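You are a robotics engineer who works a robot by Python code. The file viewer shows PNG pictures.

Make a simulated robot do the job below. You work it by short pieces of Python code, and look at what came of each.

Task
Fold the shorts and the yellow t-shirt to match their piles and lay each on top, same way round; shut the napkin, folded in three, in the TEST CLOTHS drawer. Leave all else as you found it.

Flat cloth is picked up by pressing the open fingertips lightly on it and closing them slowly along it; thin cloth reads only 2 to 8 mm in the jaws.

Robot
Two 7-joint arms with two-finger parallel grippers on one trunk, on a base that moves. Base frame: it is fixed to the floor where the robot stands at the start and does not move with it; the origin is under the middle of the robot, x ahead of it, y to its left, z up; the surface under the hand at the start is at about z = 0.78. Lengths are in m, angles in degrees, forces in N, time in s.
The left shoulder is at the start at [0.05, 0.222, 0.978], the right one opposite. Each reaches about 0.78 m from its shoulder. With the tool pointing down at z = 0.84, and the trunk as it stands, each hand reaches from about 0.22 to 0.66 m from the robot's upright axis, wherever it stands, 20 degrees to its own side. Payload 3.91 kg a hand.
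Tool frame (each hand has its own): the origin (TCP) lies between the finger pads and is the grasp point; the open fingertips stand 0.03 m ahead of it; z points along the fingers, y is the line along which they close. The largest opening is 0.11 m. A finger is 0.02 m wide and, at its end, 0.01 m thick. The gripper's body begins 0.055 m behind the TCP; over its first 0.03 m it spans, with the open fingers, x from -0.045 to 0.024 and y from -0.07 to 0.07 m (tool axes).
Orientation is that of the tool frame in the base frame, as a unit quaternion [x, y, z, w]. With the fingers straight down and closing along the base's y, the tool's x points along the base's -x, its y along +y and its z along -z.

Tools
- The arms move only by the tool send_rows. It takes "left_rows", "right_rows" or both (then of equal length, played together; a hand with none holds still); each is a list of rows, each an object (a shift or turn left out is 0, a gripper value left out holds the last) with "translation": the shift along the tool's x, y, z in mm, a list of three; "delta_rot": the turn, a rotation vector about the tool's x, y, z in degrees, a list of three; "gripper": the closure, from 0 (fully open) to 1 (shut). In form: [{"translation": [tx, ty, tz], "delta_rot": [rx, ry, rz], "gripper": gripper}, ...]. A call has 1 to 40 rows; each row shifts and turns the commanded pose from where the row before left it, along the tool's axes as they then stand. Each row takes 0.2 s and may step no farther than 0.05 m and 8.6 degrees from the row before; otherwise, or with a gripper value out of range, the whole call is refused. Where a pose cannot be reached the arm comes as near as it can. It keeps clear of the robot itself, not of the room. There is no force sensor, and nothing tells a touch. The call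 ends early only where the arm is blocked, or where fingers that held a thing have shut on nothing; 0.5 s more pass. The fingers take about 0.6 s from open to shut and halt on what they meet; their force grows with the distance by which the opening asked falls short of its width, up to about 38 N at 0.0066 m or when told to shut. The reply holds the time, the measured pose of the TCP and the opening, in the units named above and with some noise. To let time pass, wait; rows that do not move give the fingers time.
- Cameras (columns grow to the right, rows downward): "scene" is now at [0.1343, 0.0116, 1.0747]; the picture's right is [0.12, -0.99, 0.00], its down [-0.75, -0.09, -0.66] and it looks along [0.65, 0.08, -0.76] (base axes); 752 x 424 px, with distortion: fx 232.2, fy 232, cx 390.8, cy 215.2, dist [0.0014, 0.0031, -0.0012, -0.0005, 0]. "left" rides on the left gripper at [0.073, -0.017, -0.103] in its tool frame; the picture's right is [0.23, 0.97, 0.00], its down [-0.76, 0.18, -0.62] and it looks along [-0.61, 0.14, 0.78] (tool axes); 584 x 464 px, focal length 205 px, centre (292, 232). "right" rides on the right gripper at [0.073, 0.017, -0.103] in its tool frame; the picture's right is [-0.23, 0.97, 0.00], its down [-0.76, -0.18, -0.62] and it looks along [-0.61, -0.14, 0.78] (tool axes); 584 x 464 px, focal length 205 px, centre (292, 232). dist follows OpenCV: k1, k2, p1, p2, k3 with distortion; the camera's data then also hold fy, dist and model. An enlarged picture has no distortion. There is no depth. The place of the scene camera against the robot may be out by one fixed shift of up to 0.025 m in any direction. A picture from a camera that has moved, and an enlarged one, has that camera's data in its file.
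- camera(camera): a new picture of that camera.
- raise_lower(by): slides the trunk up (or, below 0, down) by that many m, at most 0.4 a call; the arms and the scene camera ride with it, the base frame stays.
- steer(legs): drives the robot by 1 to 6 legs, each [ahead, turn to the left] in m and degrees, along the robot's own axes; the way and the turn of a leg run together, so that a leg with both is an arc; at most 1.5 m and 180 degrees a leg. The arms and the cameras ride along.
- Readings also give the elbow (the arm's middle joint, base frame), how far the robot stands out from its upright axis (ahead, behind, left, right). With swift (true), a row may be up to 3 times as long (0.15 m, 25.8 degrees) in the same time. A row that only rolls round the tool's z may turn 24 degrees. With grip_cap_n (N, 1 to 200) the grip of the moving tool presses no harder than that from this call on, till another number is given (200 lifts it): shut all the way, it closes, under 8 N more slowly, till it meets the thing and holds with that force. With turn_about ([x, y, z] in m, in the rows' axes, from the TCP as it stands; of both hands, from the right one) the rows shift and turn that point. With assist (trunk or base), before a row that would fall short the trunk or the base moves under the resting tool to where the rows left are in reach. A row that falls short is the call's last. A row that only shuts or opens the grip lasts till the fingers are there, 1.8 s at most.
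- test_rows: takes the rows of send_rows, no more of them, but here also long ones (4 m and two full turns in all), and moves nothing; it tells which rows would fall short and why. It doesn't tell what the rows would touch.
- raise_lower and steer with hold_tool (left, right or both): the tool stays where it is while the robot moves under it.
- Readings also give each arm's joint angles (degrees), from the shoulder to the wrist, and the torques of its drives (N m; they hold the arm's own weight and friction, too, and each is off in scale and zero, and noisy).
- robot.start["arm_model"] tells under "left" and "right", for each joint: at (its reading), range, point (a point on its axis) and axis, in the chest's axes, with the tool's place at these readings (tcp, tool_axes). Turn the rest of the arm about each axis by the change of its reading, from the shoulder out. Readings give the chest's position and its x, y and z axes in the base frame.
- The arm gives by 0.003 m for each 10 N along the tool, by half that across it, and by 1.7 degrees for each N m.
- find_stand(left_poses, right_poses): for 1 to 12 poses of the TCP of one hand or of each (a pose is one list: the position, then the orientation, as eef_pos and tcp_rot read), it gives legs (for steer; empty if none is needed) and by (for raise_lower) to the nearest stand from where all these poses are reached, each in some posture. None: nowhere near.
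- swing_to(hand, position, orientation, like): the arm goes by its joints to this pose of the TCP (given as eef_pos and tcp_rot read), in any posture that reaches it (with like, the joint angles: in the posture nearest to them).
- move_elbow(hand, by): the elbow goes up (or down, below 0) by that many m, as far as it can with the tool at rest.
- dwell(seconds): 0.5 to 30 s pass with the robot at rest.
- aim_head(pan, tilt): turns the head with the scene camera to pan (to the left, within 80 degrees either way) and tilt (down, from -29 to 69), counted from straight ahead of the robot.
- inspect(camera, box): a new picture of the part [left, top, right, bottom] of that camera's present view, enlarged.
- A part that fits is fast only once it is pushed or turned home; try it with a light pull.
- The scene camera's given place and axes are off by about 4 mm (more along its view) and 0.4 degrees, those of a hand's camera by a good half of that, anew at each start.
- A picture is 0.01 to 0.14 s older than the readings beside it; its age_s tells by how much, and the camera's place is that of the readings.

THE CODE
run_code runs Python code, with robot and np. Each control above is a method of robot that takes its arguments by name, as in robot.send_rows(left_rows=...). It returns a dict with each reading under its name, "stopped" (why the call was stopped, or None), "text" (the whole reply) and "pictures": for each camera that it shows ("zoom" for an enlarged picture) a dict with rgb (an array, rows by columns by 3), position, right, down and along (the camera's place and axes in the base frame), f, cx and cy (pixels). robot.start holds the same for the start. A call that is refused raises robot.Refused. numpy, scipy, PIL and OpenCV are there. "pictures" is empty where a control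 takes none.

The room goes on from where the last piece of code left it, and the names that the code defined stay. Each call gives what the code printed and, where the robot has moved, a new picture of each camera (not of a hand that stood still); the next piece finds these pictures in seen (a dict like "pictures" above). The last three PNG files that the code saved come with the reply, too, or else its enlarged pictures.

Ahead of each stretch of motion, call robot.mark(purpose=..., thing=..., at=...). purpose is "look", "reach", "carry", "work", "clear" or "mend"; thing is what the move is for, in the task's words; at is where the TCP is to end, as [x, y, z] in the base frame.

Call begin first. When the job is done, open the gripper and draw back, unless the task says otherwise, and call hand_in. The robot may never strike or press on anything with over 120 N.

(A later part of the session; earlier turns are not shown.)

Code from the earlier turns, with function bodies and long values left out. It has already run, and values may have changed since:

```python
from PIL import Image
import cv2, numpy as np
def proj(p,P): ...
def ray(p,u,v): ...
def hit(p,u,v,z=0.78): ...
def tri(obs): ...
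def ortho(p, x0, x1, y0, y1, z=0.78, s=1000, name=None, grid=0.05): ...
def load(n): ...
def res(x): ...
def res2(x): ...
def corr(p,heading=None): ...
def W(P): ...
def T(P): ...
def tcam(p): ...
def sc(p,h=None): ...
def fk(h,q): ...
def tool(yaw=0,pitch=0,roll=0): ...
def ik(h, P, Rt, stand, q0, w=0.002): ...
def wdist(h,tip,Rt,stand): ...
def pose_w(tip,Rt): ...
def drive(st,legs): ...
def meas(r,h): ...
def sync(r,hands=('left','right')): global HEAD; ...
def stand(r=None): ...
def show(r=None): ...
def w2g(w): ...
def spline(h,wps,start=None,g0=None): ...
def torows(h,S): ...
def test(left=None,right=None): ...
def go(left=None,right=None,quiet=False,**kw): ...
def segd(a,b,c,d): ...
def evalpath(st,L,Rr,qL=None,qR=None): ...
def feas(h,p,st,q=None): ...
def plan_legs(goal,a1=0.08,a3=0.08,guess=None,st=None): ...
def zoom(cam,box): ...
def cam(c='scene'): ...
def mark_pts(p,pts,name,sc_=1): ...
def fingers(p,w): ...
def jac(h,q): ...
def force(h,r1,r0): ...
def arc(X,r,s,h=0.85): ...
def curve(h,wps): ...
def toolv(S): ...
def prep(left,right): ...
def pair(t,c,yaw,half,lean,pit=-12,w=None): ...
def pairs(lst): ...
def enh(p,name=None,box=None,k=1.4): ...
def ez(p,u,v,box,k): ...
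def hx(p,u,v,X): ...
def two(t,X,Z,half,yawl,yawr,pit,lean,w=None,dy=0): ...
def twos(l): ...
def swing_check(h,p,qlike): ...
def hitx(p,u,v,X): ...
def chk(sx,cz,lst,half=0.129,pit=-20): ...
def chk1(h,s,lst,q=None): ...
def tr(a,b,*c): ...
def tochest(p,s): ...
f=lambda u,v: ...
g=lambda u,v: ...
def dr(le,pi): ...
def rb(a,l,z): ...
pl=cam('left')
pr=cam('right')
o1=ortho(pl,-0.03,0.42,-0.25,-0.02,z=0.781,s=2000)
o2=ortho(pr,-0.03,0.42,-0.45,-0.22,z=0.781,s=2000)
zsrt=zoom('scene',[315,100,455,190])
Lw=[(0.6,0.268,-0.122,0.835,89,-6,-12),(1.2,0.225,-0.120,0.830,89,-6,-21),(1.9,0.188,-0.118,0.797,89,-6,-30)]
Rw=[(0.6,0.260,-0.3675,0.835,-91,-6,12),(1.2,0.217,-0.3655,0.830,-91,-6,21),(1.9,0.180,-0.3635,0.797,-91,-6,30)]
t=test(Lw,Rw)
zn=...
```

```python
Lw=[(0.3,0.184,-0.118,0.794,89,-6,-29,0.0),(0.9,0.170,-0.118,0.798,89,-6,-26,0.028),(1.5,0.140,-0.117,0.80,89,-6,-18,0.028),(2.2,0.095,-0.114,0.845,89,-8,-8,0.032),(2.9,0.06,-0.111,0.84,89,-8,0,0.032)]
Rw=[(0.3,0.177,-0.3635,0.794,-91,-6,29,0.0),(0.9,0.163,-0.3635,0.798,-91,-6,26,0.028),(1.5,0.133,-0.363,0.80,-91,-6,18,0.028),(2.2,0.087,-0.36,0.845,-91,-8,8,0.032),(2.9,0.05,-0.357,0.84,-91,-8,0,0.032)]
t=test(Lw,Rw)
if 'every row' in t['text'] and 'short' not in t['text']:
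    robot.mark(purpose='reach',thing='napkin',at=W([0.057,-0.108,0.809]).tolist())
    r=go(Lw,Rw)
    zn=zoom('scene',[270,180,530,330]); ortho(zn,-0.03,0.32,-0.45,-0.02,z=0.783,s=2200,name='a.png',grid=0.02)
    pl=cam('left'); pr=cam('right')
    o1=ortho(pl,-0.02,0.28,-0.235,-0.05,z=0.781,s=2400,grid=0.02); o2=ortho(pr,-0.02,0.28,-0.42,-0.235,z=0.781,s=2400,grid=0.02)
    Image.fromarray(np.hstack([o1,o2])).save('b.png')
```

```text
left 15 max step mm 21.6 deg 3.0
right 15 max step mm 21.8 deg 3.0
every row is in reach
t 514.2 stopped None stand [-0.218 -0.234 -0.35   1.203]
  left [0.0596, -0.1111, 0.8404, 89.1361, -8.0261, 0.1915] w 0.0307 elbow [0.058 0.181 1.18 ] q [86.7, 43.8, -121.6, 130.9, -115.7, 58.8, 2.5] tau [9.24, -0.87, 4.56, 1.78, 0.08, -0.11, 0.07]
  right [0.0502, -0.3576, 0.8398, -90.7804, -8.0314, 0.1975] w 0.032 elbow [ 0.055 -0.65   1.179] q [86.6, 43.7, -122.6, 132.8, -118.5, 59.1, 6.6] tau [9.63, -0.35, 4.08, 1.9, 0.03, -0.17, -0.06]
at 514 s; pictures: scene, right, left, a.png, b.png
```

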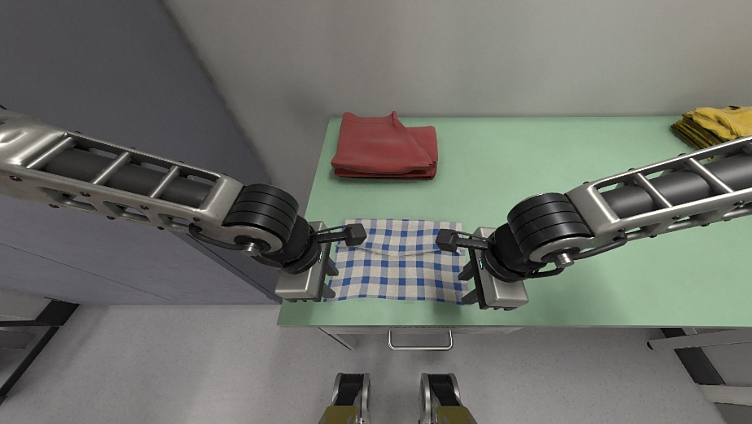

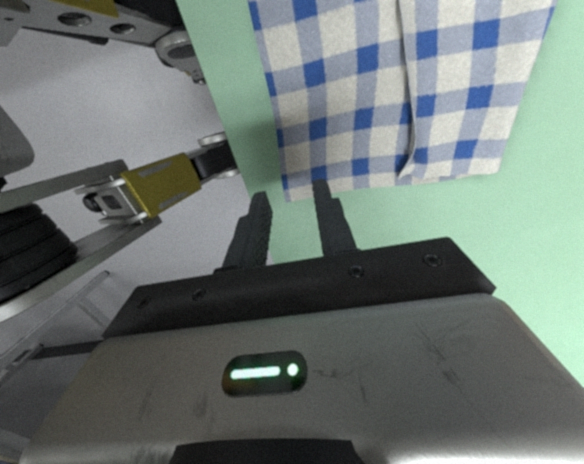

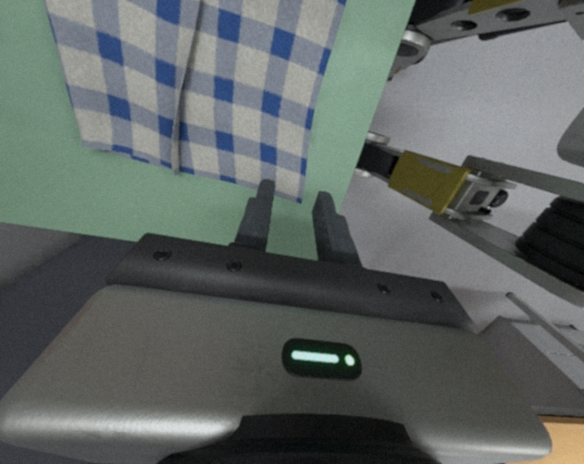

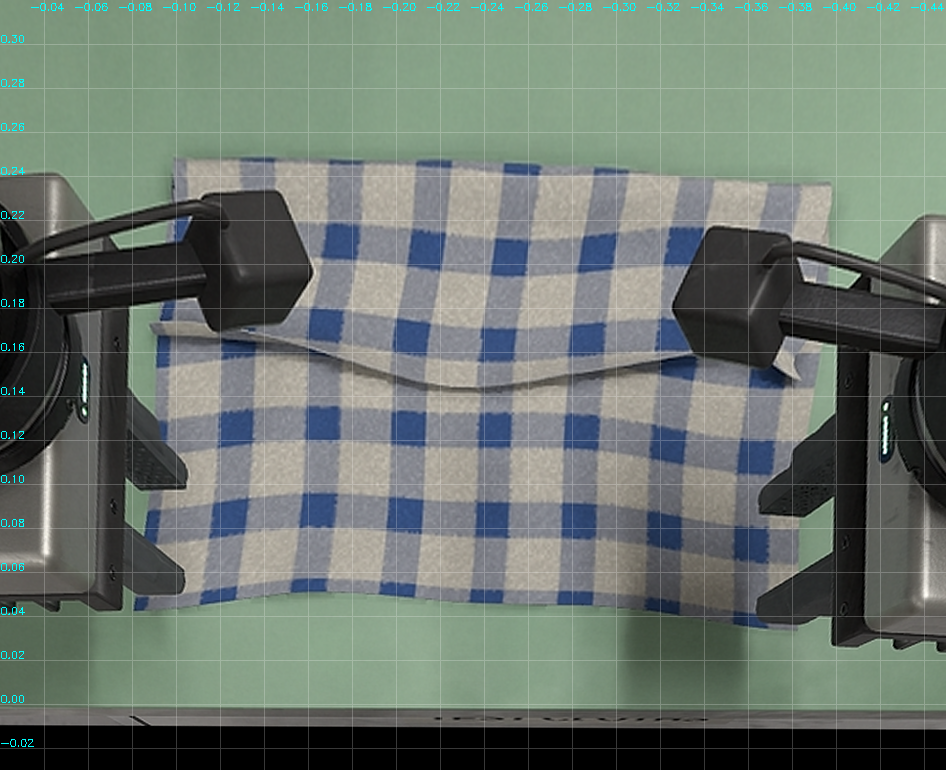

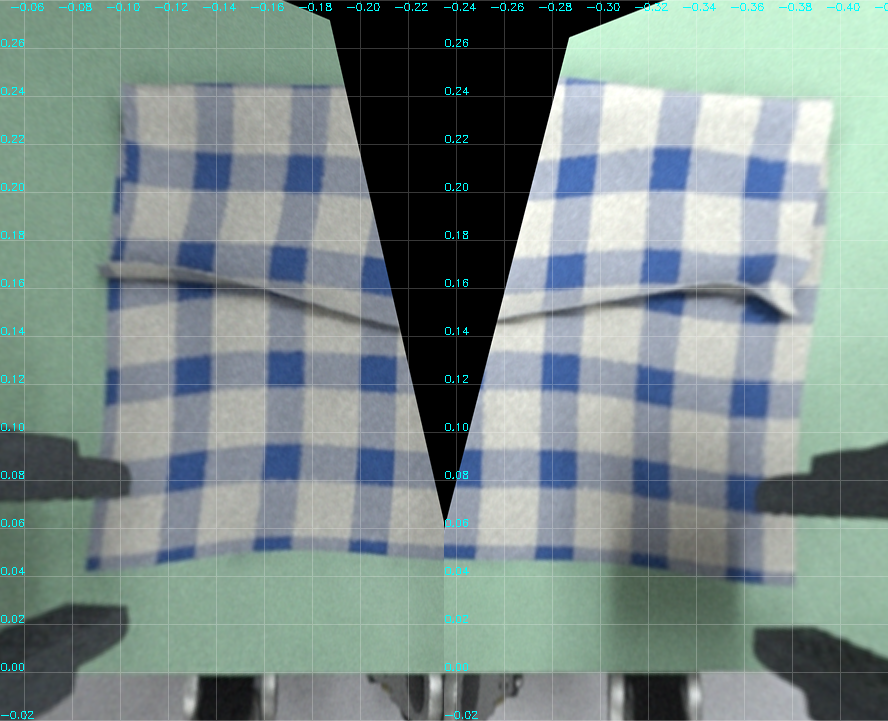

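```python
zl6=zoom('left',[60,20,280,195]); enh(zl6,'a.png',k=1.5)
zr6=zoom('right',[310,20,530,195]); enh(zr6,'b.png',k=1.5)
```

```text
at 514 s; pictures: a.png, b.png
```

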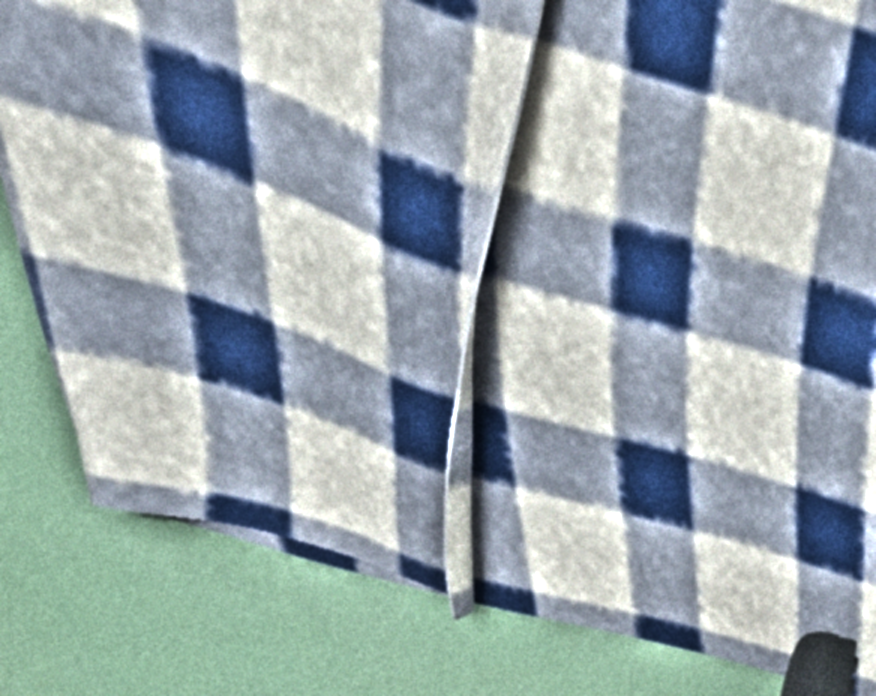

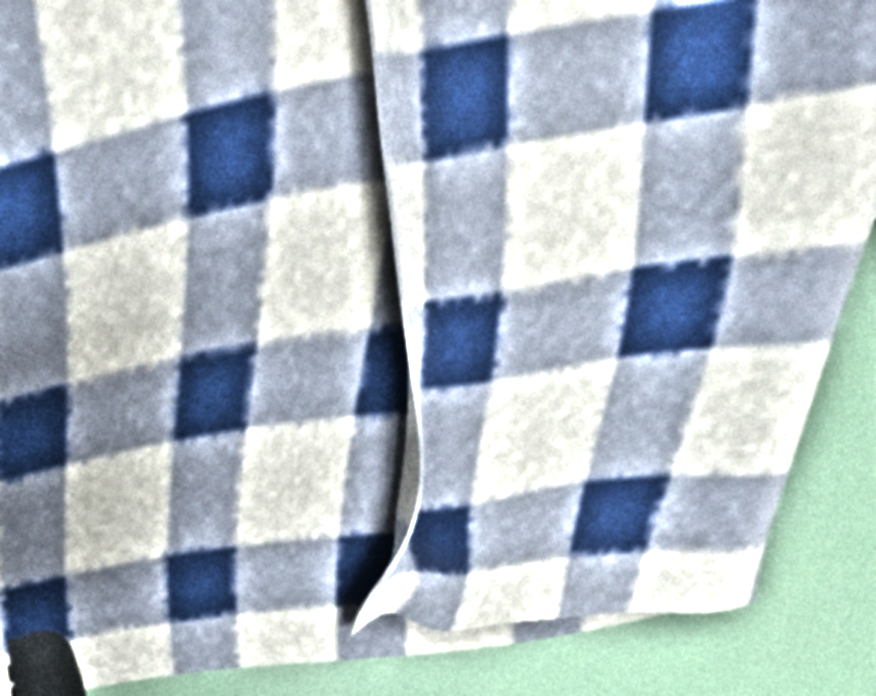

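```python
Lw=[(0.7,0.057,-0.112,0.797,89,-6,0,0.032),(1.2,0.057,-0.112,0.779,89,-6,0,0.032),(1.4,0.057,-0.112,0.7788,89,-6,0,0.032),(2.8,0.072,-0.1123,0.7788,89,-6,0,0.0),(3.1,0.0725,-0.1123,0.7793,89,-6,0,0.0),(3.8,0.086,-0.113,0.812,89,-6,4,0.0)]
Rw=[(0.7,0.049,-0.356,0.797,-91,-6,0,0.032),(1.2,0.049,-0.356,0.779,-91,-6,0,0.032),(1.4,0.049,-0.356,0.7788,-91,-6,0,0.032),(2.8,0.064,-0.3563,0.7788,-91,-6,0,0.0),(3.1,0.0645,-0.3563,0.7793,-91,-6,0,0.0),(3.8,0.078,-0.357,0.812,-91,-6,-4,0.0)]
t=test(Lw,Rw)
if 'every row' in t['text'] and 'short' not in t['text']:
    r=go(Lw,Rw)
    if min(r['left_gripper_width'],r['right_gripper_width'])>0.001 and not r['stopped']:
        Lw=[(0.6,0.120,-0.115,0.836,89,-6,11),(1.2,0.168,-0.118,0.833,89,-6,20),(1.9,0.208,-0.121,0.799,89,-6,30)]
        Rw=[(0.6,0.112,-0.359,0.836,-91,-6,-11),(1.2,0.160,-0.362,0.833,-91,-6,-20),(1.9,0.200,-0.365,0.799,-91,-6,-30)]
        t=test(Lw,Rw)
        if 'every row' in t['text'] and 'short' not in t['text']:
            robot.mark(purpose='work',thing='napkin',at=W([0.23,-0.118,0.82]).tolist())
            r=go(Lw,Rw)
            zn=zoom('scene',[270,180,530,330]); ortho(zn,0.02,0.32,-0.45,-0.02,z=0.783,s=2200,name='a.png',grid=0.02)
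```

```text
left 19 max step mm 14.1 deg 1.6
right 19 max step mm 14.1 deg 1.6
every row is in reach
t 518.8 stopped None stand [-0.218 -0.234 -0.35   1.205]
  left [0.0857, -0.1127, 0.8118, 89.012, -6.0317, 4.0945] w 0.0018 elbow [0.073 0.161 1.17 ] q [84.2, 38.8, -121.3, 119.2, -107.8, 56.9, -5.9] tau [9.91, -0.12, 4.66, 1.45, 0.12, 0.05, 0.05]
  right [0.0784, -0.3575, 0.8117, -90.7351, -6.0553, -3.7659] w 0.0018 elbow [ 0.069 -0.632  1.171] q [84.6, 39.2, -122.5, 120.8, -109.5, 56.3, -2.7] tau [10.21, 0.36, 4.32, 2.22, -0.03, 0.06, 0.05]
left 10 max step mm 18.9 deg 3.3
right 10 max step mm 18.9 deg 3.3
every row is in reach
t 522.0 stopped None stand [-0.218 -0.234 -0.35   1.205]
  left [0.2078, -0.1206, 0.7997, 89.0711, -6.1126, 30.0031] w 0.0018 elbow [0.111 0.054 1.122] q [74.7, 16.3, -109.1, 54.7, -65.1, 83.1, -55.7] tau [14.53, -0.51, 4.72, -0.23, 0.41, 0.41, 0.07]
  right [0.1999, -0.365, 0.7991, -90.8833, -5.9836, -29.9228] w 0.0018 elbow [ 0.104 -0.542  1.127] q [75.6, 20.1, -110.4, 59.3, -64.7, 81.2, -54.4] tau [14.93, 0.42, 4.2, 0.31, 0.25, 0.45, 0.01]
at 522 s; pictures: scene, right, left, a.png
```

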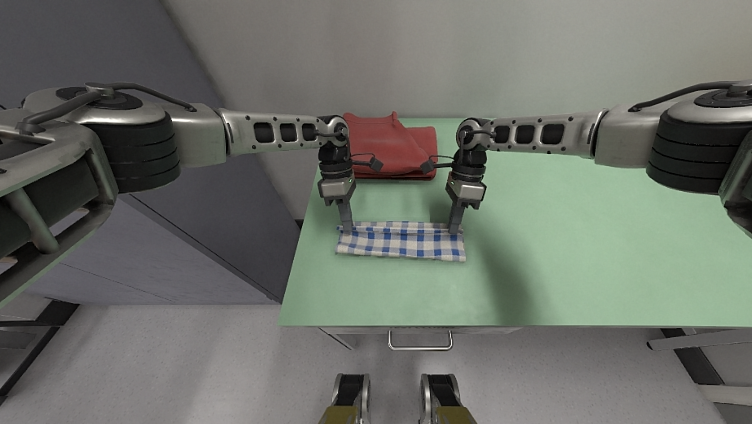

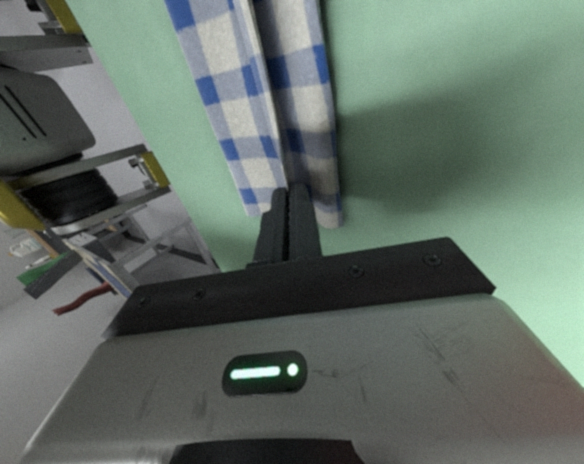

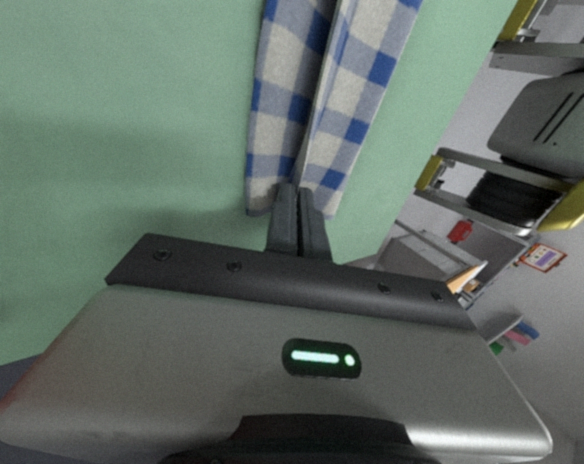

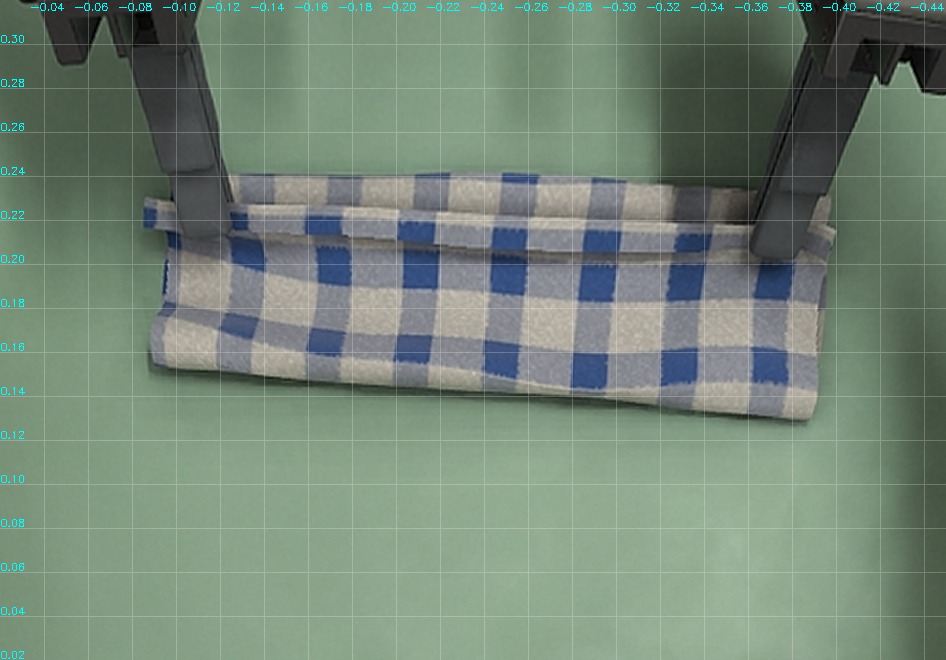

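```python
Lw=[(0.3,0.208,-0.121,0.795,89,-6,29,0.0),(0.9,0.220,-0.121,0.798,89,-6,24,0.026),(1.5,0.246,-0.121,0.793,89,-6,12,0.026),(1.9,0.262,-0.121,0.797,89,-6,8,0.026),(2.8,0.235,-0.10,0.88,89,-10,0,0.036)]
Rw=[(0.3,0.202,-0.365,0.795,-91,-6,-29,0.0),(0.9,0.214,-0.365,0.798,-91,-6,-24,0.026),(1.5,0.240,-0.365,0.793,-91,-6,-12,0.026),(1.9,0.256,-0.365,0.797,-91,-6,-8,0.026),(2.8,0.228,-0.385,0.88,-91,-10,0,0.036)]
t=test(Lw,Rw)
if 'every row' in t['text'] and 'short' not in t['text']:
    robot.mark(purpose='clear',thing='napkin',at=W([0.235,-0.095,0.91]).tolist())
    r=go(Lw,Rw)
    zn=zoom('scene',[300,195,500,290]); ortho(zn,0.08,0.30,-0.43,-0.05,z=0.783,s=2600,name='a.png',grid=0.02)
    zl6=zoom('left',[230,40,450,215]); enh(zl6,'b.png',k=1.5)
    zh=zoom('scene',[360,310,480,378]); enh(zh,'c.png',k=1.3)
```

```text
left 14 max step mm 27.3 deg 4.5
right 14 max step mm 27.4 deg 4.5
every row is in reach
t 525.4 stopped None stand [-0.218 -0.234 -0.35   1.203]
  left [0.2344, -0.0998, 0.8803, 89.0065, -9.9097, -0.1625] w 0.0369 elbow [0.078 0.157 1.204] q [92.1, 37.9, -113.1, 96.7, -85.0, 59.8, -34.9] tau [12.61, -1.15, 6.27, -0.22, 0.25, -0.1, -0.02]
  right [0.2279, -0.3854, 0.8804, -91.1895, -9.8166, 0.2245] w 0.0372 elbow [ 0.067 -0.637  1.208] q [93.1, 40.7, -114.4, 98.8, -85.4, 59.1, -33.7] tau [13.35, -0.87, 5.68, 0.73, 0.06, -0.08, 0.01]
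at 525 s; pictures: scene, right, left, a.png, b.png, c.png
```

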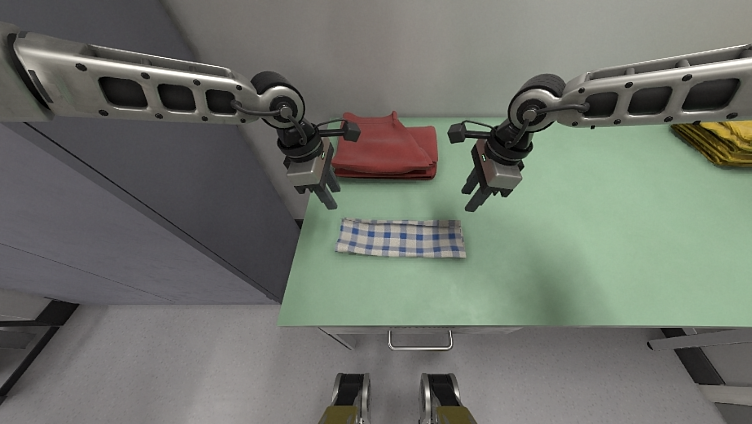

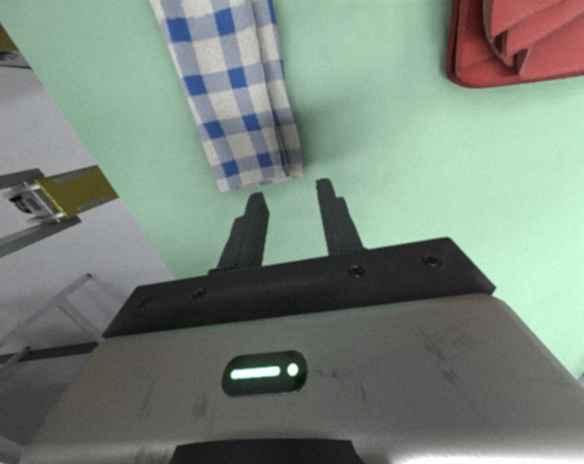

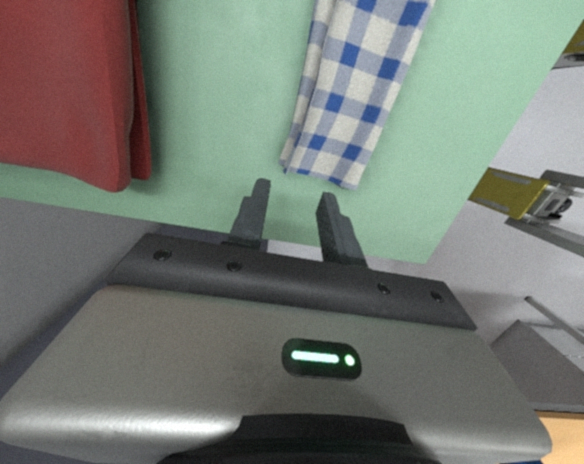

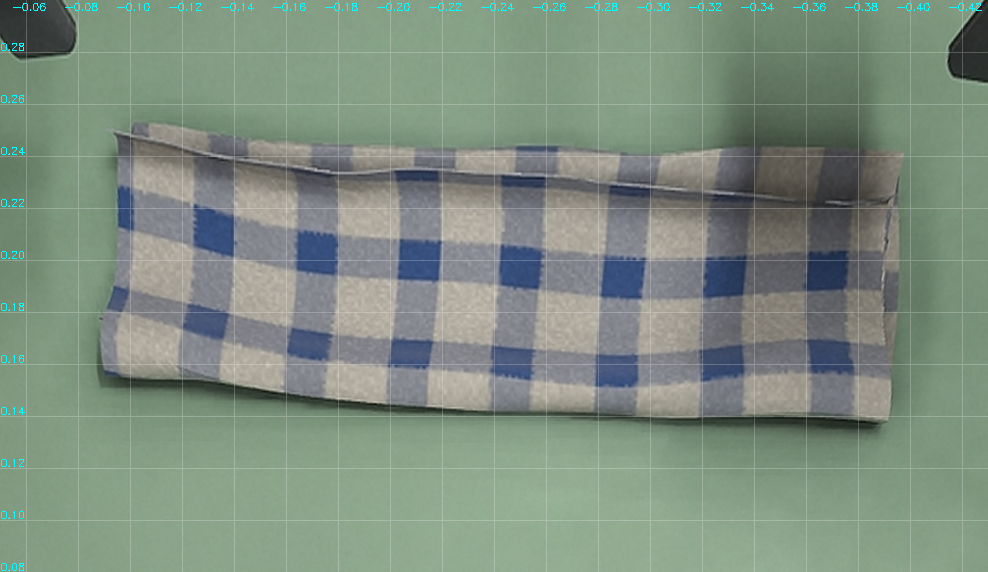

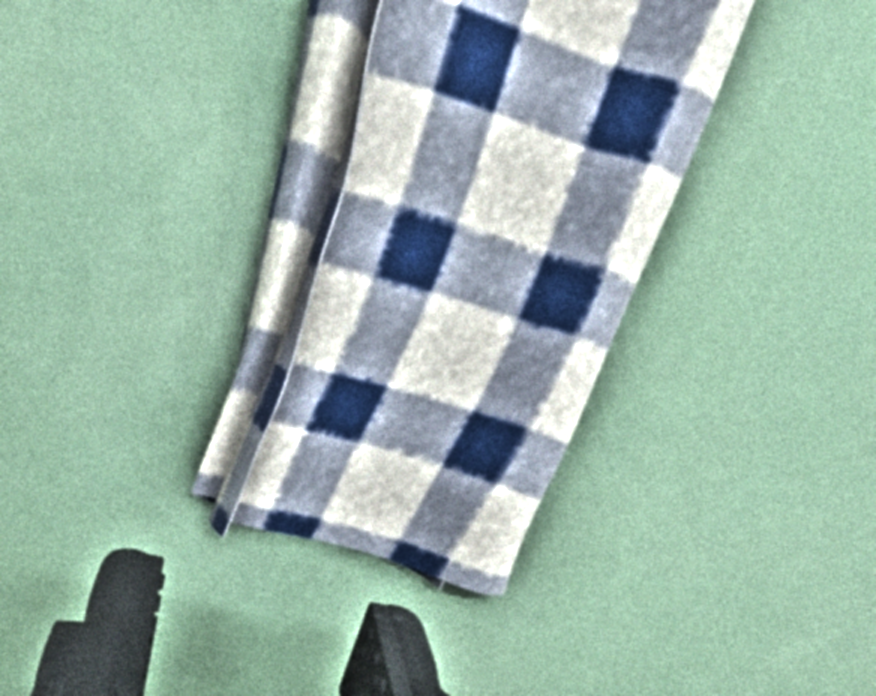

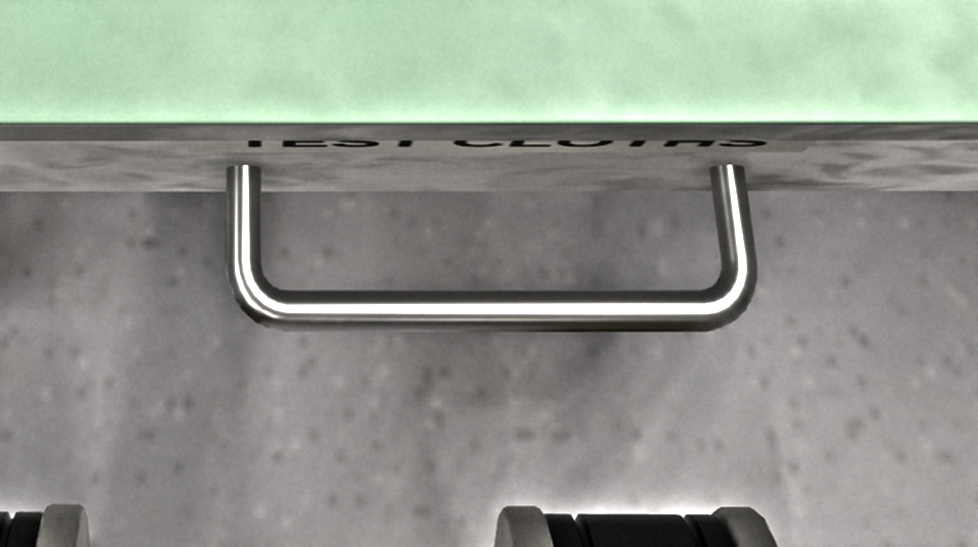

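```python
ps=sc(seen['scene']); print('cam',ps['position'])
for zz in (0.5,0.55,0.6,0.65): print(zz,np.round(hit(ps,440,374,zz)-[stand()[0],stand()[1],0],3))
pl=tcam(seen['left']); pr=tcam(seen['right'])
print('left cam floor',np.round(hit(pl,526,298,0),2),np.round(hit(pl,521,321,0),2),np.round(hit(pl,482,362,0),2))
print('right cam floor',np.round(hit(pr,89,275,0),2),np.round(hit(pr,5,305,0),2),np.round(hit(pr,135,332,0),2))
for zz in (0.66,0.675,0.69): print(zz,np.round(hit(zh,490/1.3,310/1.3,zz),4),np.round(hit(zh,243/1.3,166/1.3,zz),4),np.round(hit(zh,728/1.3,166/1.3,zz),4))
zh0=zh
s=[-0.475,-0.232,0,1.205]
chk1('right',s,[(-0.05,-0.288,0.69,-90,-20,55),(-0.02,-0.288,0.665,-90,-20,55),(-0.15,-0.288,0.662,-90,-25,35),(-0.28,-0.288,0.66,-90,-30,12)]);
```

```text
cam [-0.085 -0.219  1.273]
0.5 [ 0.14 -0.12  0.5 ]
0.55 [ 0.14  -0.111  0.55 ]
0.6 [ 0.14  -0.103  0.6  ]
0.65 [ 0.139 -0.094  0.65 ]
left cam floor [-1.71  0.61  0.  ] [-1.87  0.84  0.  ] [-1.93  1.41  0.  ]
right cam floor [-1.35 -0.89  0.  ] [-2.22 -1.    0.  ] [-1.4  -1.49  0.  ]
0.66 [-0.031 -0.287  0.66 ] [ 0.007 -0.216  0.66 ] [ 0.006 -0.36   0.66 ]
0.675 [-0.032 -0.285  0.675] [ 0.005 -0.216  0.675] [ 0.004 -0.357  0.675]
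0.69 [-0.033 -0.283  0.69 ] [ 0.003 -0.216  0.69 ] [ 0.002 -0.353  0.69 ]
right (-0.05, -0.288, 0.69, -90, -20, 55) e 0.0 [-14, -2, -15, 86, -161, 17, -105] elb [-0.48, -0.44, 0.91] wd 0.456
right (-0.02, -0.288, 0.665, -90, -20, 55) e 0.0 [-6, -1, -17, 74, -158, 13, -105] elb [-0.44, -0.44, 0.91] wd 0.491
right (-0.15, -0.288, 0.662, -90, -25, 35) e 0.0 [-23, 2, -15, 97, -159, 37, -98] elb [-0.52, -0.46, 0.92] wd 0.419
right (-0.28, -0.288, 0.66, -90, -30, 12) e 0.0 [-35, 5, -15, 108, -154, 57, -90] elb [-0.58, -0.48, 0.95] wd 0.378
at 525 s; pictures: none, as the robot has not moved
```

```python
robot.mark(purpose='reach',thing='TEST CLOTHS drawer',at=W([-0.04,-0.29,0.68]).tolist())
r=robot.steer(legs=[[-0.257,0]]); sync(r); show(r)
zh=zoom('scene',[310,205,510,318]); enh(zh,'c.png',k=1.4)
```

```text
t 527.6 stopped None stand [-0.471 -0.232 -0.35   1.203]
  left [-0.0204, -0.0988, 0.8801, 89.0065, -9.9097, -0.1625] w 0.0369 elbow [-0.177  0.157  1.204] q [92.1, 37.9, -113.1, 96.6, -84.9, 59.8, -34.9] tau [12.85, -1.23, 5.98, -0.14, 0.15, -0.13, 0.07]
  right [-0.0272, -0.3842, 0.8805, -91.1895, -9.8166, 0.2245] w 0.0372 elbow [-0.187 -0.636  1.208] q [93.1, 40.6, -114.4, 98.8, -85.4, 59.2, -33.7] tau [13.17, -0.83, 5.65, 0.14, 0.05, -0.22, 0.02]
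at 528 s; pictures: scene, right, left, c.png
```

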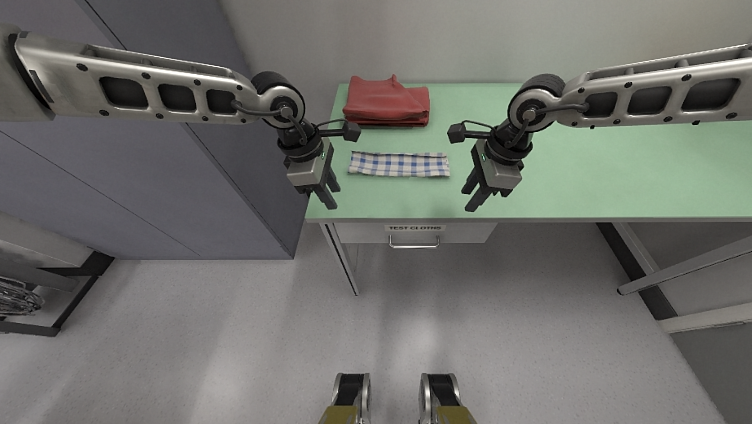

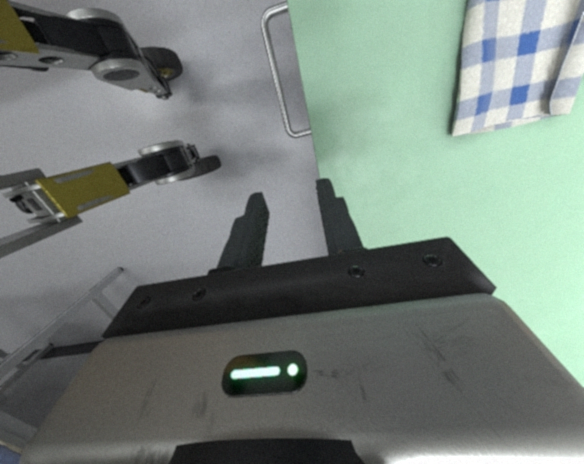

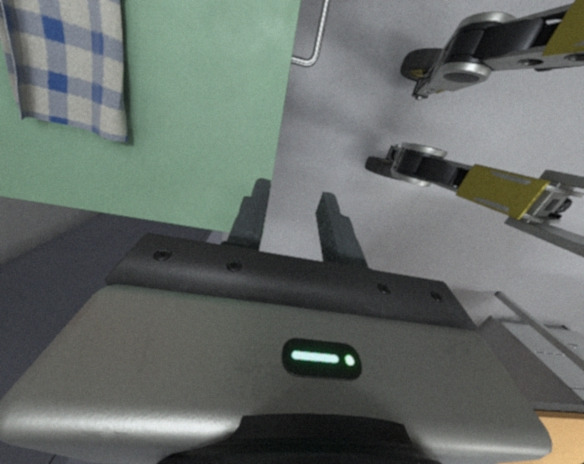

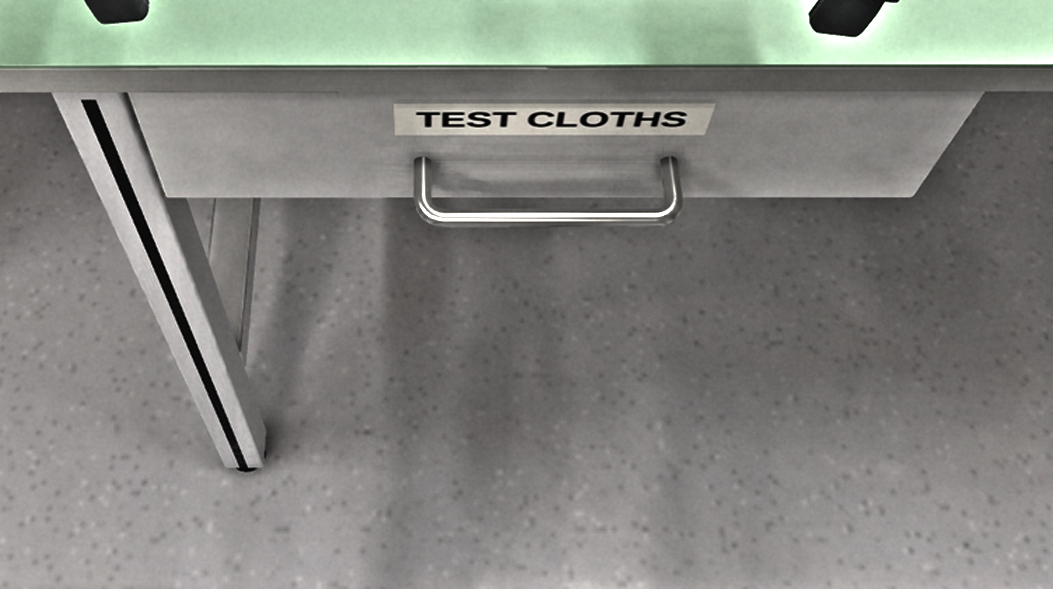

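```python
pl=tcam(seen['left']); pr=tcam(seen['right'])
print('bar L bend',tr((zh,427/1.4,212/1.4),(zh0,255/1.3,300/1.3),(pl,313,61),(pr,266,15)))
print('bar R bend',tr((zh,670/1.4,212/1.4),(zh0,735/1.3,298/1.3),(pr,291,133)))
print('bar mid',tr((zh,548/1.4,217/1.4),(zh0,495/1.3,310/1.3)))
print('root L',tr((zh,423/1.4,160/1.4),(zh0,243/1.3,166/1.3)),'root R',tr((zh,669/1.4,160/1.4),(zh0,728/1.3,166/1.3)))
print('bottom corners',np.round(hitx(zh,167/1.4,197/1.4,0.004),3),np.round(hitx(zh,913/1.4,197/1.4,0.004),3),'top',np.round(hitx(zh,130/1.4,92/1.4,0.004),3),np.round(hitx(zh,985/1.4,92/1.4,0.004),3))
Rw=[(0.9,-0.10,-0.36,0.83,-90,-14,15,0.036),(1.8,-0.105,-0.305,0.735,-90,-20,40,0.036),(2.5,-0.052,-0.292,0.69,-90,-20,50,0.036),(3.1,-0.02,-0.286,0.664,-90,-20,50,0.036),(4.5,-0.15,-0.286,0.661,-90,-24,32,0.036),(6,-0.28,-0.286,0.659,-90,-28,12,0.036)]
t=test(None,Rw)
```

```text
bar L bend ([-0.0289, -0.2197, 0.6808], [[-0.2, -2.7], [1.0, -2.5], [-1.2, 1.9], [-2.2, 3.3]])
bar R bend ([-0.0289, -0.3526, 0.6765], [[-2.1, -0.8], [-2.9, -1.7], [-0.3, 2.0]])
bar mid ([-0.032, -0.2865, 0.6757], [[-0.2, -0.0], [0.4, -0.1]])
root L ([0.0048, -0.2169, 0.6753], [[-1.1, -0.0], [2.3, -0.1]]) root R ([0.0042, -0.3574, 0.6751], [[-0.6, 0.0], [1.2, -0.1]])
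bottom corners [ 0.004 -0.065  0.634] [ 0.004 -0.512  0.63 ] top [ 0.004 -0.066  0.748] [ 0.004 -0.511  0.745]
right 30 max step mm 29.3 deg 6.6
right hand would fall short: row 7, 8, 9, 10, 11, 12 (row 7: joint 5 at its end (1 is at the shoulder); short by 0.005 m and 1.0 degrees; the last pose is in reach with the trunk moved by -0.15 m; with assist the robot looks for a place from which the rows are in reach)
at 528 s; pictures: scene
```

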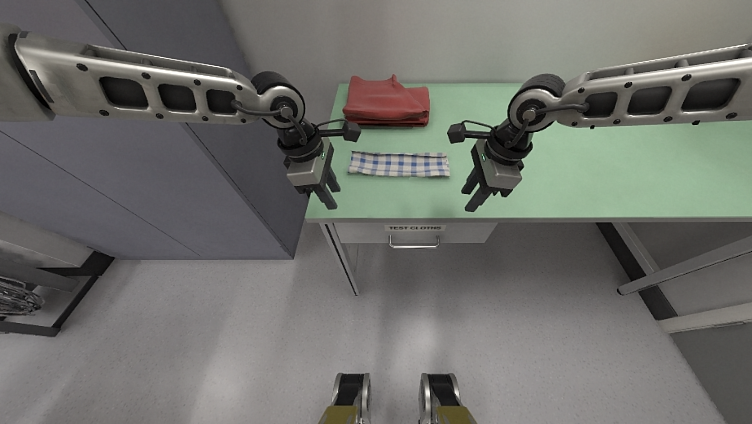

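```python
def hp(dz,pit,lean,pe,le,yaw=-90,xe=-0.28):
    P=[(0.9,-0.085,-0.36,0.82,yaw,pit*0.6,15),(1.8,-0.09,-0.305,0.735,yaw,pit,lean*0.85),(2.5,-0.052,-0.292,0.69,yaw,pit,lean),(3.1,-0.02,-0.286,0.664,yaw,pit,lean),(4.5,-0.15,-0.286,0.661,yaw,(pit+pe)/2,(lean+le)/2),(6,xe,-0.286,0.659,yaw,pe,le)]
    return [(t,x,y,z+dz,a,b,c,0.036) for t,x,y,z,a,b,c in P]
for a in [(0,-35,42,-35,5),(0.085,-20,45,-28,10),(0.085,-35,42,-35,5),(0.15,-20,45,-28,10),(0.15,-35,42,-35,5),(0.085,-45,42,-45,5)]:
    print(a); t=test(None,hp(*a))
```

```text
(0, -35, 42, -35, 5)
right 30 max step mm 26.1 deg 6.7
right hand would fall short: row 28, 29, 30 (row 28: the arm would meet the robot's body; short by 0.011 m and 2.0 degrees; the last pose is in reach with the trunk moved by -0.1 m; with assist the robot looks for a place from which the rows are in reach)
(0.085, -20, 45, -28, 10)
right 30 max step mm 29.6 deg 6.5
right hand would fall short: row 9, 10, 11, 12, 30 (row 9: joint 5 at its end (1 is at the shoulder); short by 0.022 m and 4.0 degrees; another posture of the arm reaches the last pose; with assist the robot looks for a place from which the rows are in reach)
(0.085, -35, 42, -35, 5)
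right 30 max step mm 29.5 deg 6.7
every row is in reach
(0.15, -20, 45, -28, 10)
right 30 max step mm 32.2 deg 6.5
right hand would fall short: row 10, 11, 12, 26, 27, 28, 29, 30 (row 10: joint 5 at its end (1 is at the shoulder); short by 0.015 m and 2.0 degrees; another posture of the arm reaches the last pose; with assist the robot looks for a place from which the rows are in reach)
(0.15, -35, 42, -35, 5)
right 30 max step mm 31.7 deg 6.7
every row is in reach
(0.085, -45, 42, -45, 5)
right 30 max step mm 29.7 deg 7.4
every row is in reach
at 528 s; pictures: scene
```

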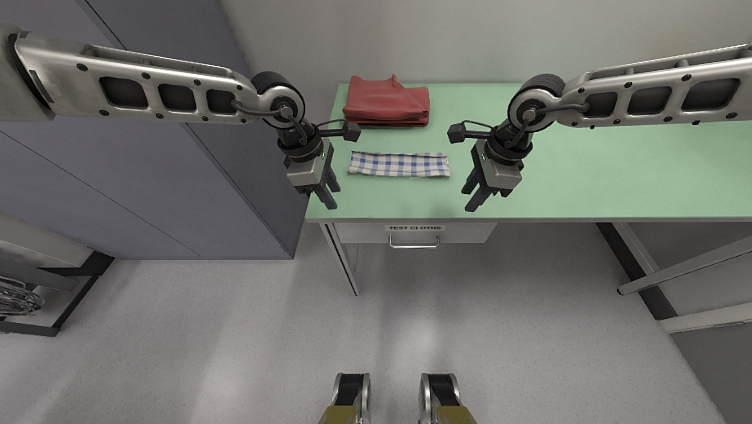

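```python
def clear(p,w):
    Rt=tool(*p[3:6]); tip=np.array(p[:3])
    body=np.array([[x,y,z] for x in(-0.045,0.024) for y in(-0.07,0.07) for z in(-0.085,-0.115)])
    fin=np.array([[x,s*(w/2+t),z] for x in(-0.01,0.01) for s in(-1,1) for t,z in((0.01,0),(0.016,-0.03),(0.022,-0.085))])
    B=tip+Rt.apply(body); F=tip+Rt.apply(fin)
    return np.round(B[B[:,0].argmax()],3).tolist(),np.round(F[F[:,0].argmax()],3).tolist()
bar=np.array([-0.032,-0.287,0.676])
def tipfor(b,pit,lean,d=0.016): return b+d*tool(-90,pit,lean).apply([0,0,1])
def hp(dz,pit,lean,pe,le,xe=-0.28,w=0.03):
    d=tool(-90,pit,lean).apply([0,0,1]); g=tipfor(bar,pit,lean)
    P=[(0.9,-0.085,-0.365,0.81,-90,pit*0.7,18),(1.8,*(g-0.085*d+[0,0,0.015]),-90,pit,lean*0.9),(2.5,*(g-0.04*d),-90,pit,lean),(3.1,*g,-90,pit,lean)]
    for t,f in((4.5,0.5),(6,1)):
        pp,ll=pit+(pe-pit)*f,lean+(le-lean)*f; P.append((t,*tipfor(bar+[f*(xe+0.032),0,0],pp,ll),-90,pp,ll))
    return [(t,x,y,z+dz,a,b,c,w) for t,x,y,z,a,b,c in P]
for a in [(0.085,-35,50,-35,8),(0.085,-40,54,-40,8),(0.15,-35,52,-35,8),(0.15,-40,56,-40,8),(0.085,-45,58,-45,8)]:
    print(a,clear([*tipfor(bar,a[1],a[2]),-90,a[1],a[2]],0.03)); t=test(None,hp(*a))
```

```text
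(0.085, -35, 50, -35, 8) ([-0.011, -0.363, 0.749], [-0.001, -0.286, 0.683])
right 30 max step mm 27.8 deg 7.8
every row is in reach
(0.085, -40, 54, -40, 8) ([-0.01, -0.366, 0.747], [-0.002, -0.284, 0.685])
right 31 max step mm 27.5 deg 7.8
every row is in reach
(0.15, -35, 52, -35, 8) ([-0.013, -0.363, 0.75], [-0.002, -0.286, 0.684])
right 31 max step mm 28.8 deg 7.8
every row is in reach
(0.15, -40, 56, -40, 8) ([-0.013, -0.366, 0.747], [-0.003, -0.284, 0.686])
right 31 max step mm 28.7 deg 7.8
every row is in reach
(0.085, -45, 58, -45, 8) ([-0.009, -0.368, 0.744], [-0.003, -0.283, 0.687])
right 31 max step mm 27.4 deg 7.9
every row is in reach
at 528 s; pictures: scene
```

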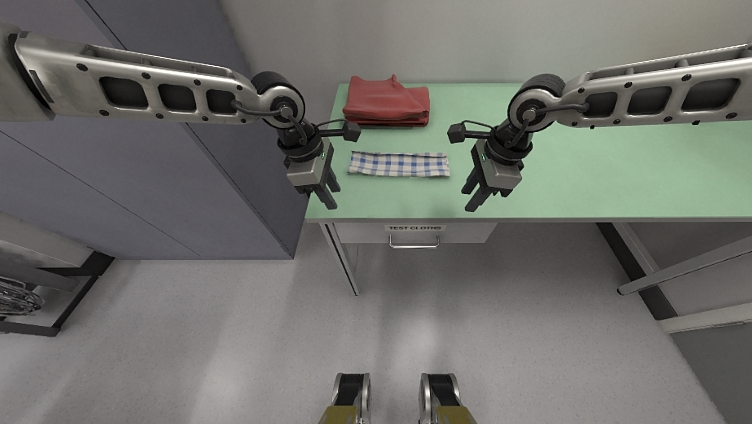

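```python
r=robot.raise_lower(by=-0.115,hold_tool='both'); sync(r); show(r)
PIT,LEAN=-35,55
H=hp(0,PIT,LEAN,-35,10,xe=-0.275,w=0.028); print(clear(H[3][1:7],0.028))
t=test(None,H)
if 'every row' in t['text'] and 'short' not in t['text']:
    r=go(None,H[:3])
    pr=cam('right'); zr6=zoom('right',[180,80,420,270]); enh(zr6,'b.png',k=1.6)
```

```text
t 529.7 stopped None stand [-0.471 -0.232 -0.35   1.089]
  left [-0.021, -0.0986, 0.8806, 89.0065, -9.9097, -0.1625] w 0.0369 elbow [-0.191  0.169  1.141] q [103.9, 40.8, -106.8, 100.4, -75.4, 72.4, -34.9] tau [12.59, -0.77, 6.75, -1.12, 0.21, -0.12, 0.06]
  right [-0.0277, -0.384, 0.8807, -91.1113, -9.8093, 0.231] w 0.0372 elbow [-0.203 -0.647  1.143] q [105.4, 43.5, -108.5, 102.6, -75.3, 71.9, -34.0] tau [13.5, -0.79, 5.99, -0.85, 0.1, -0.11, -0.03]
([-0.017, -0.363, 0.751], [-0.003, -0.286, 0.685])
right 31 max step mm 25.9 deg 7.8
every row is in reach
t 533.2 stopped None stand [-0.471 -0.232 -0.35   1.088]
  left [-0.0208, -0.0988, 0.88, 89.0065, -9.9097, -0.1625] w 0.0369 elbow [-0.191  0.169  1.14 ] q [104.0, 40.8, -106.8, 100.3, -75.3, 72.5, -34.9] tau [12.61, -1.6, 6.22, -1.18, 0.21, -0.17, 0.04]
  right [-0.048, -0.3013, 0.6872, -89.8255, -34.8362, 54.8002] w 0.0302 elbow [-0.401 -0.623  0.843] q [2.4, 37.0, -43.7, 108.1, -164.0, 21.9, -54.7] tau [5.78, 2.11, 2.62, 6.08, -0.04, -0.83, 0.06]
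at 533 s; pictures: scene, right, b.png
```

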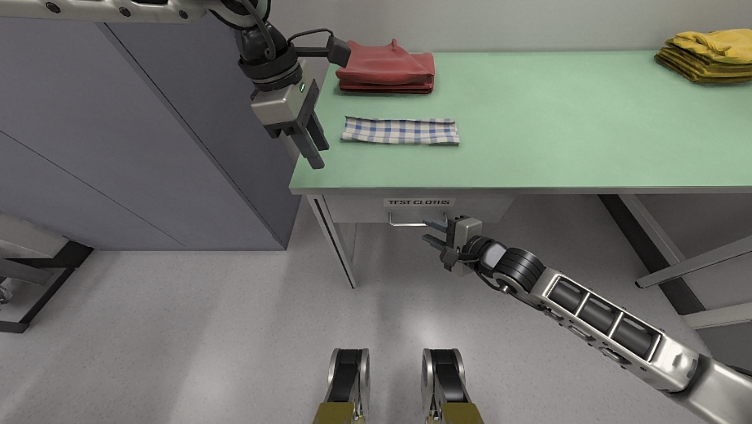

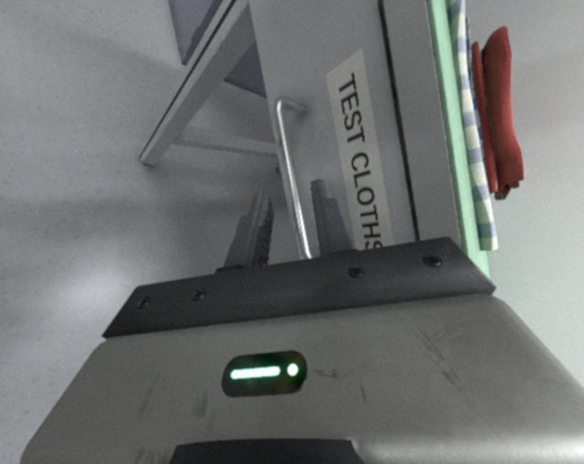

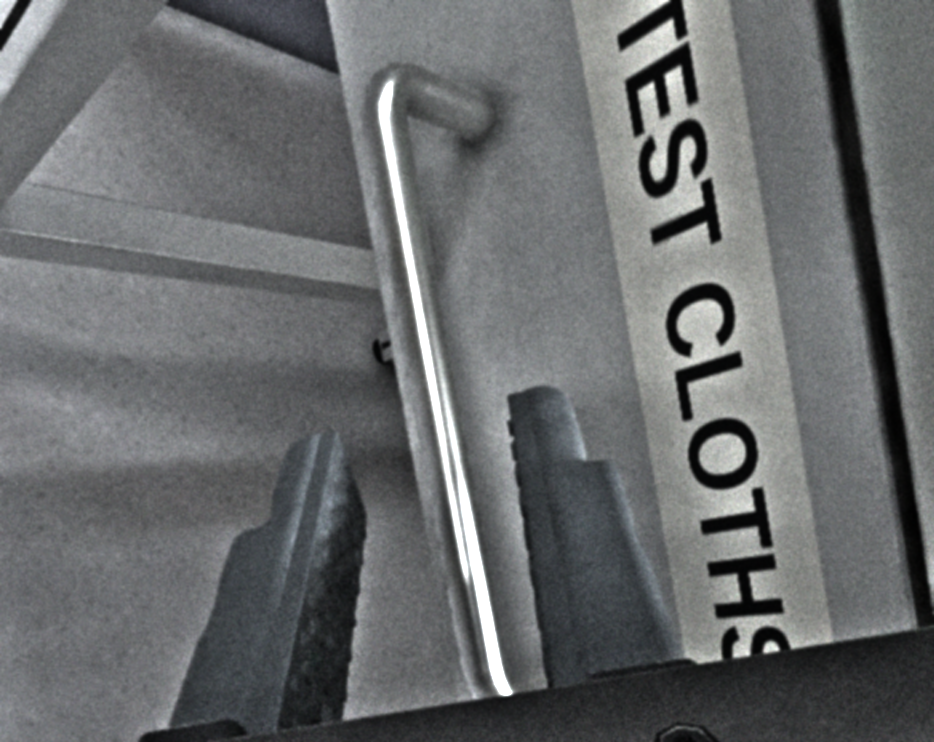

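```python
print('root L',tr((zr6,478/1.6,118/1.6),(zh,423/1.4,160/1.4),(zh0,243/1.3,166/1.3)))
print(np.round(proj(zr6,np.array([[-0.032,y,0.676] for y in(-0.225,-0.26,-0.287,-0.32)]))*1.6))
for u,v in ((400,140),(440,380),(478,600)): print(np.round(hitx(zr6,u/1.6,v/1.6,-0.032),4))
```

```text
root L ([0.0045, -0.2166, 0.6751], [[1.5, 1.8], [-1.5, 0.3], [1.4, 0.8]])
[[381. 113.]
 [412. 281.]
 [436. 409.]
 [464. 562.]]
[-0.032 -0.233  0.68 ]
[-0.032 -0.282  0.679]
[-0.032 -0.329  0.678]
at 533 s; pictures: none, as the robot has not moved
```

```python
g=tipfor(bar,PIT,LEAN)
Rw=[(0.8,*g,-90,PIT,LEAN,0.028),(1.6,*(g+[-0.0004,0,0]),-90,PIT,LEAN,0.0)]
t=test(None,Rw)
if 'every row' in t['text'] and 'short' not in t['text']:
    r=go(None,Rw,grip_cap_n=28)
    if 0.004<r['right_gripper_width']<0.014 and not r['stopped']:
        robot.mark(purpose='work',thing='TEST CLOTHS drawer',at=W([-0.277,-0.295,0.688]).tolist())
        Rw=[(0.9,*tipfor(bar+[-0.03,0,0],PIT,50),-90,PIT,50)]
        r=go(None,Rw)
```

```text
right 8 max step mm 13.4 deg 0.0
every row is in reach
t 536.8 stopped None stand [-0.471 -0.232 -0.35   1.088]
  left [-0.021, -0.0987, 0.8799, 89.0065, -9.9097, -0.1625] w 0.0369 elbow [-0.191  0.169  1.14 ] q [103.9, 40.8, -106.8, 100.3, -75.3, 72.5, -34.9] tau [12.78, -1.45, 6.39, -0.94, 0.23, -0.08, 0.07]
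  right [-0.0221, -0.278, 0.669, -89.45, -34.5738, 54.9735] w 0.0099 elbow [-0.397 -0.577  0.817] q [2.7, 26.4, -38.6, 99.5, -153.2, 23.2, -73.4] tau [4.64, 1.04, 1.75, 5.32, 0.04, -0.33, 0.04]
t 538.1 stopped None stand [-0.476 -0.231  0.05   1.088]
  left [-0.0209, -0.0987, 0.88, 89.0065, -9.9097, -0.1625] w 0.0369 elbow [-0.191  0.169  1.14 ] q [103.9, 40.8, -106.8, 100.3, -75.3, 72.5, -34.9] tau [12.82, -0.99, 6.2, -1.2, 0.17, -0.22, 0.05]
  right [-0.0511, -0.2781, 0.6685, -89.6202, -34.5138, 50.3568] w 0.0099 elbow [-0.423 -0.572  0.814] q [-2.8, 25.3, -34.5, 105.1, -152.3, 29.9, -75.2] tau [2.71, 1.77, 1.01, 5.37, 0.48, 0.01, 0.33]
at 538 s; pictures: scene, right
```

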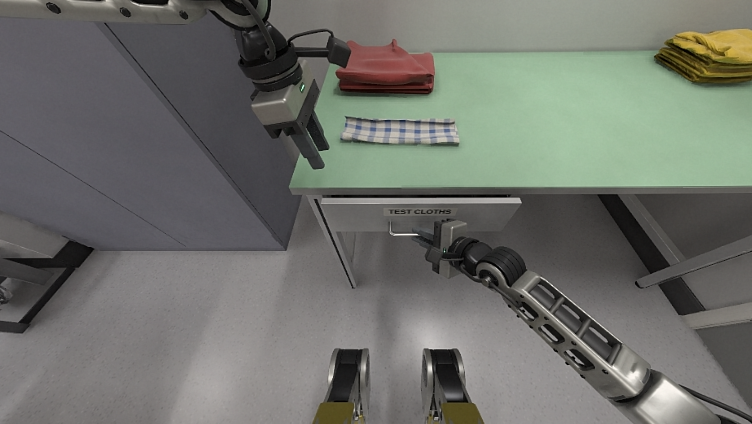

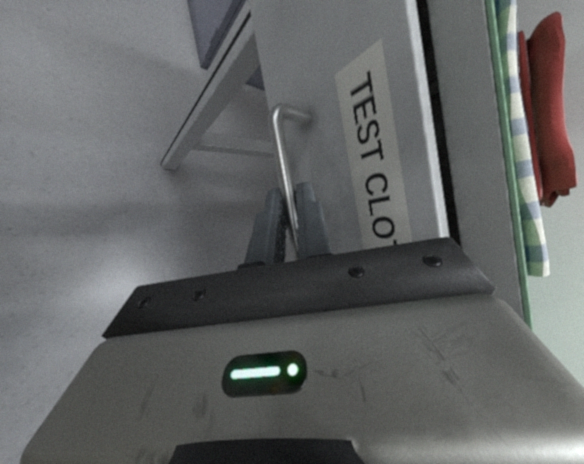

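```python
Rw=[(t_,*tipfor(np.array([x,-0.287,0.676]),PIT,le),-90,PIT,le) for t_,x,le in((1.0,-0.13,38),(2.0,-0.21,22),(3.0,-0.275,10))]
t=test(None,Rw)
if 'every row' in t['text'] and 'short' not in t['text']:
    r=go(None,Rw)
    zd=zoom('scene',[280,170,600,360]); enh(zd,'c.png',k=1.4)
```

```text
right 15 max step mm 16.1 deg 3.4
every row is in reach
OFF right [ 0.003  0.003  0.007 -4.218  0.034  4.823]
time: 541.6
left_eef_pos: [0.4165, 0.2235, 0.91]
left_tcp_rot: [0.727, -0.681, 0.064, 0.058]
left_gripper_width: 0.0369
left_joint angles: [103.9, 40.8, -106.8, 100.3, -75.3, 72.5, -34.9]
left_joint torques: [12.52, -1.44, 6.35, -0.81, 0.16, -0.19, 0.04]
left_elbow: [0.226, 0.471, 1.14]
right_eef_pos: [0.1775, 0.0046, 0.6943]
right_tcp_rot: [0.638, 0.699, 0.297, -0.125]
right_gripper_width: 0.0125
right_joint angles: [-29.1, 29.3, -32.4, 133.1, -157.7, 58.9, -52.3]
right_joint torques: [-4.65, 2.87, -3.61, 3.34, 3.25, 2.54, 0.21]
right_elbow: [-0.059, -0.315, 0.849]
right joints allow a turn a
t 541.6 stopped None stand [-0.476 -0.231 -0.05   1.088]
  left [-0.0213, -0.0987, 0.8804, 89.0065, -9.9097, -0.1625] w 0.0369 elbow [-0.191  0.169  1.14 ] q [103.9, 40.8, -106.8, 100.3, -75.3, 72.5, -34.9] tau [12.52, -1.44, 6.35, -0.81, 0.16, -0.19, 0.04]
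  right [-0.2701, -0.2752, 0.6705, -94.2179, -34.9655, 14.8233] w 0.0125 elbow [-0.54  -0.591  0.849] q [-29.1, 29.3, -32.4, 133.1, -157.7, 58.9, -52.3] tau [-4.65, 2.87, -3.61, 3.34, 3.25, 2.54, 0.21]
at 542 s; pictures: scene, right, c.png
```

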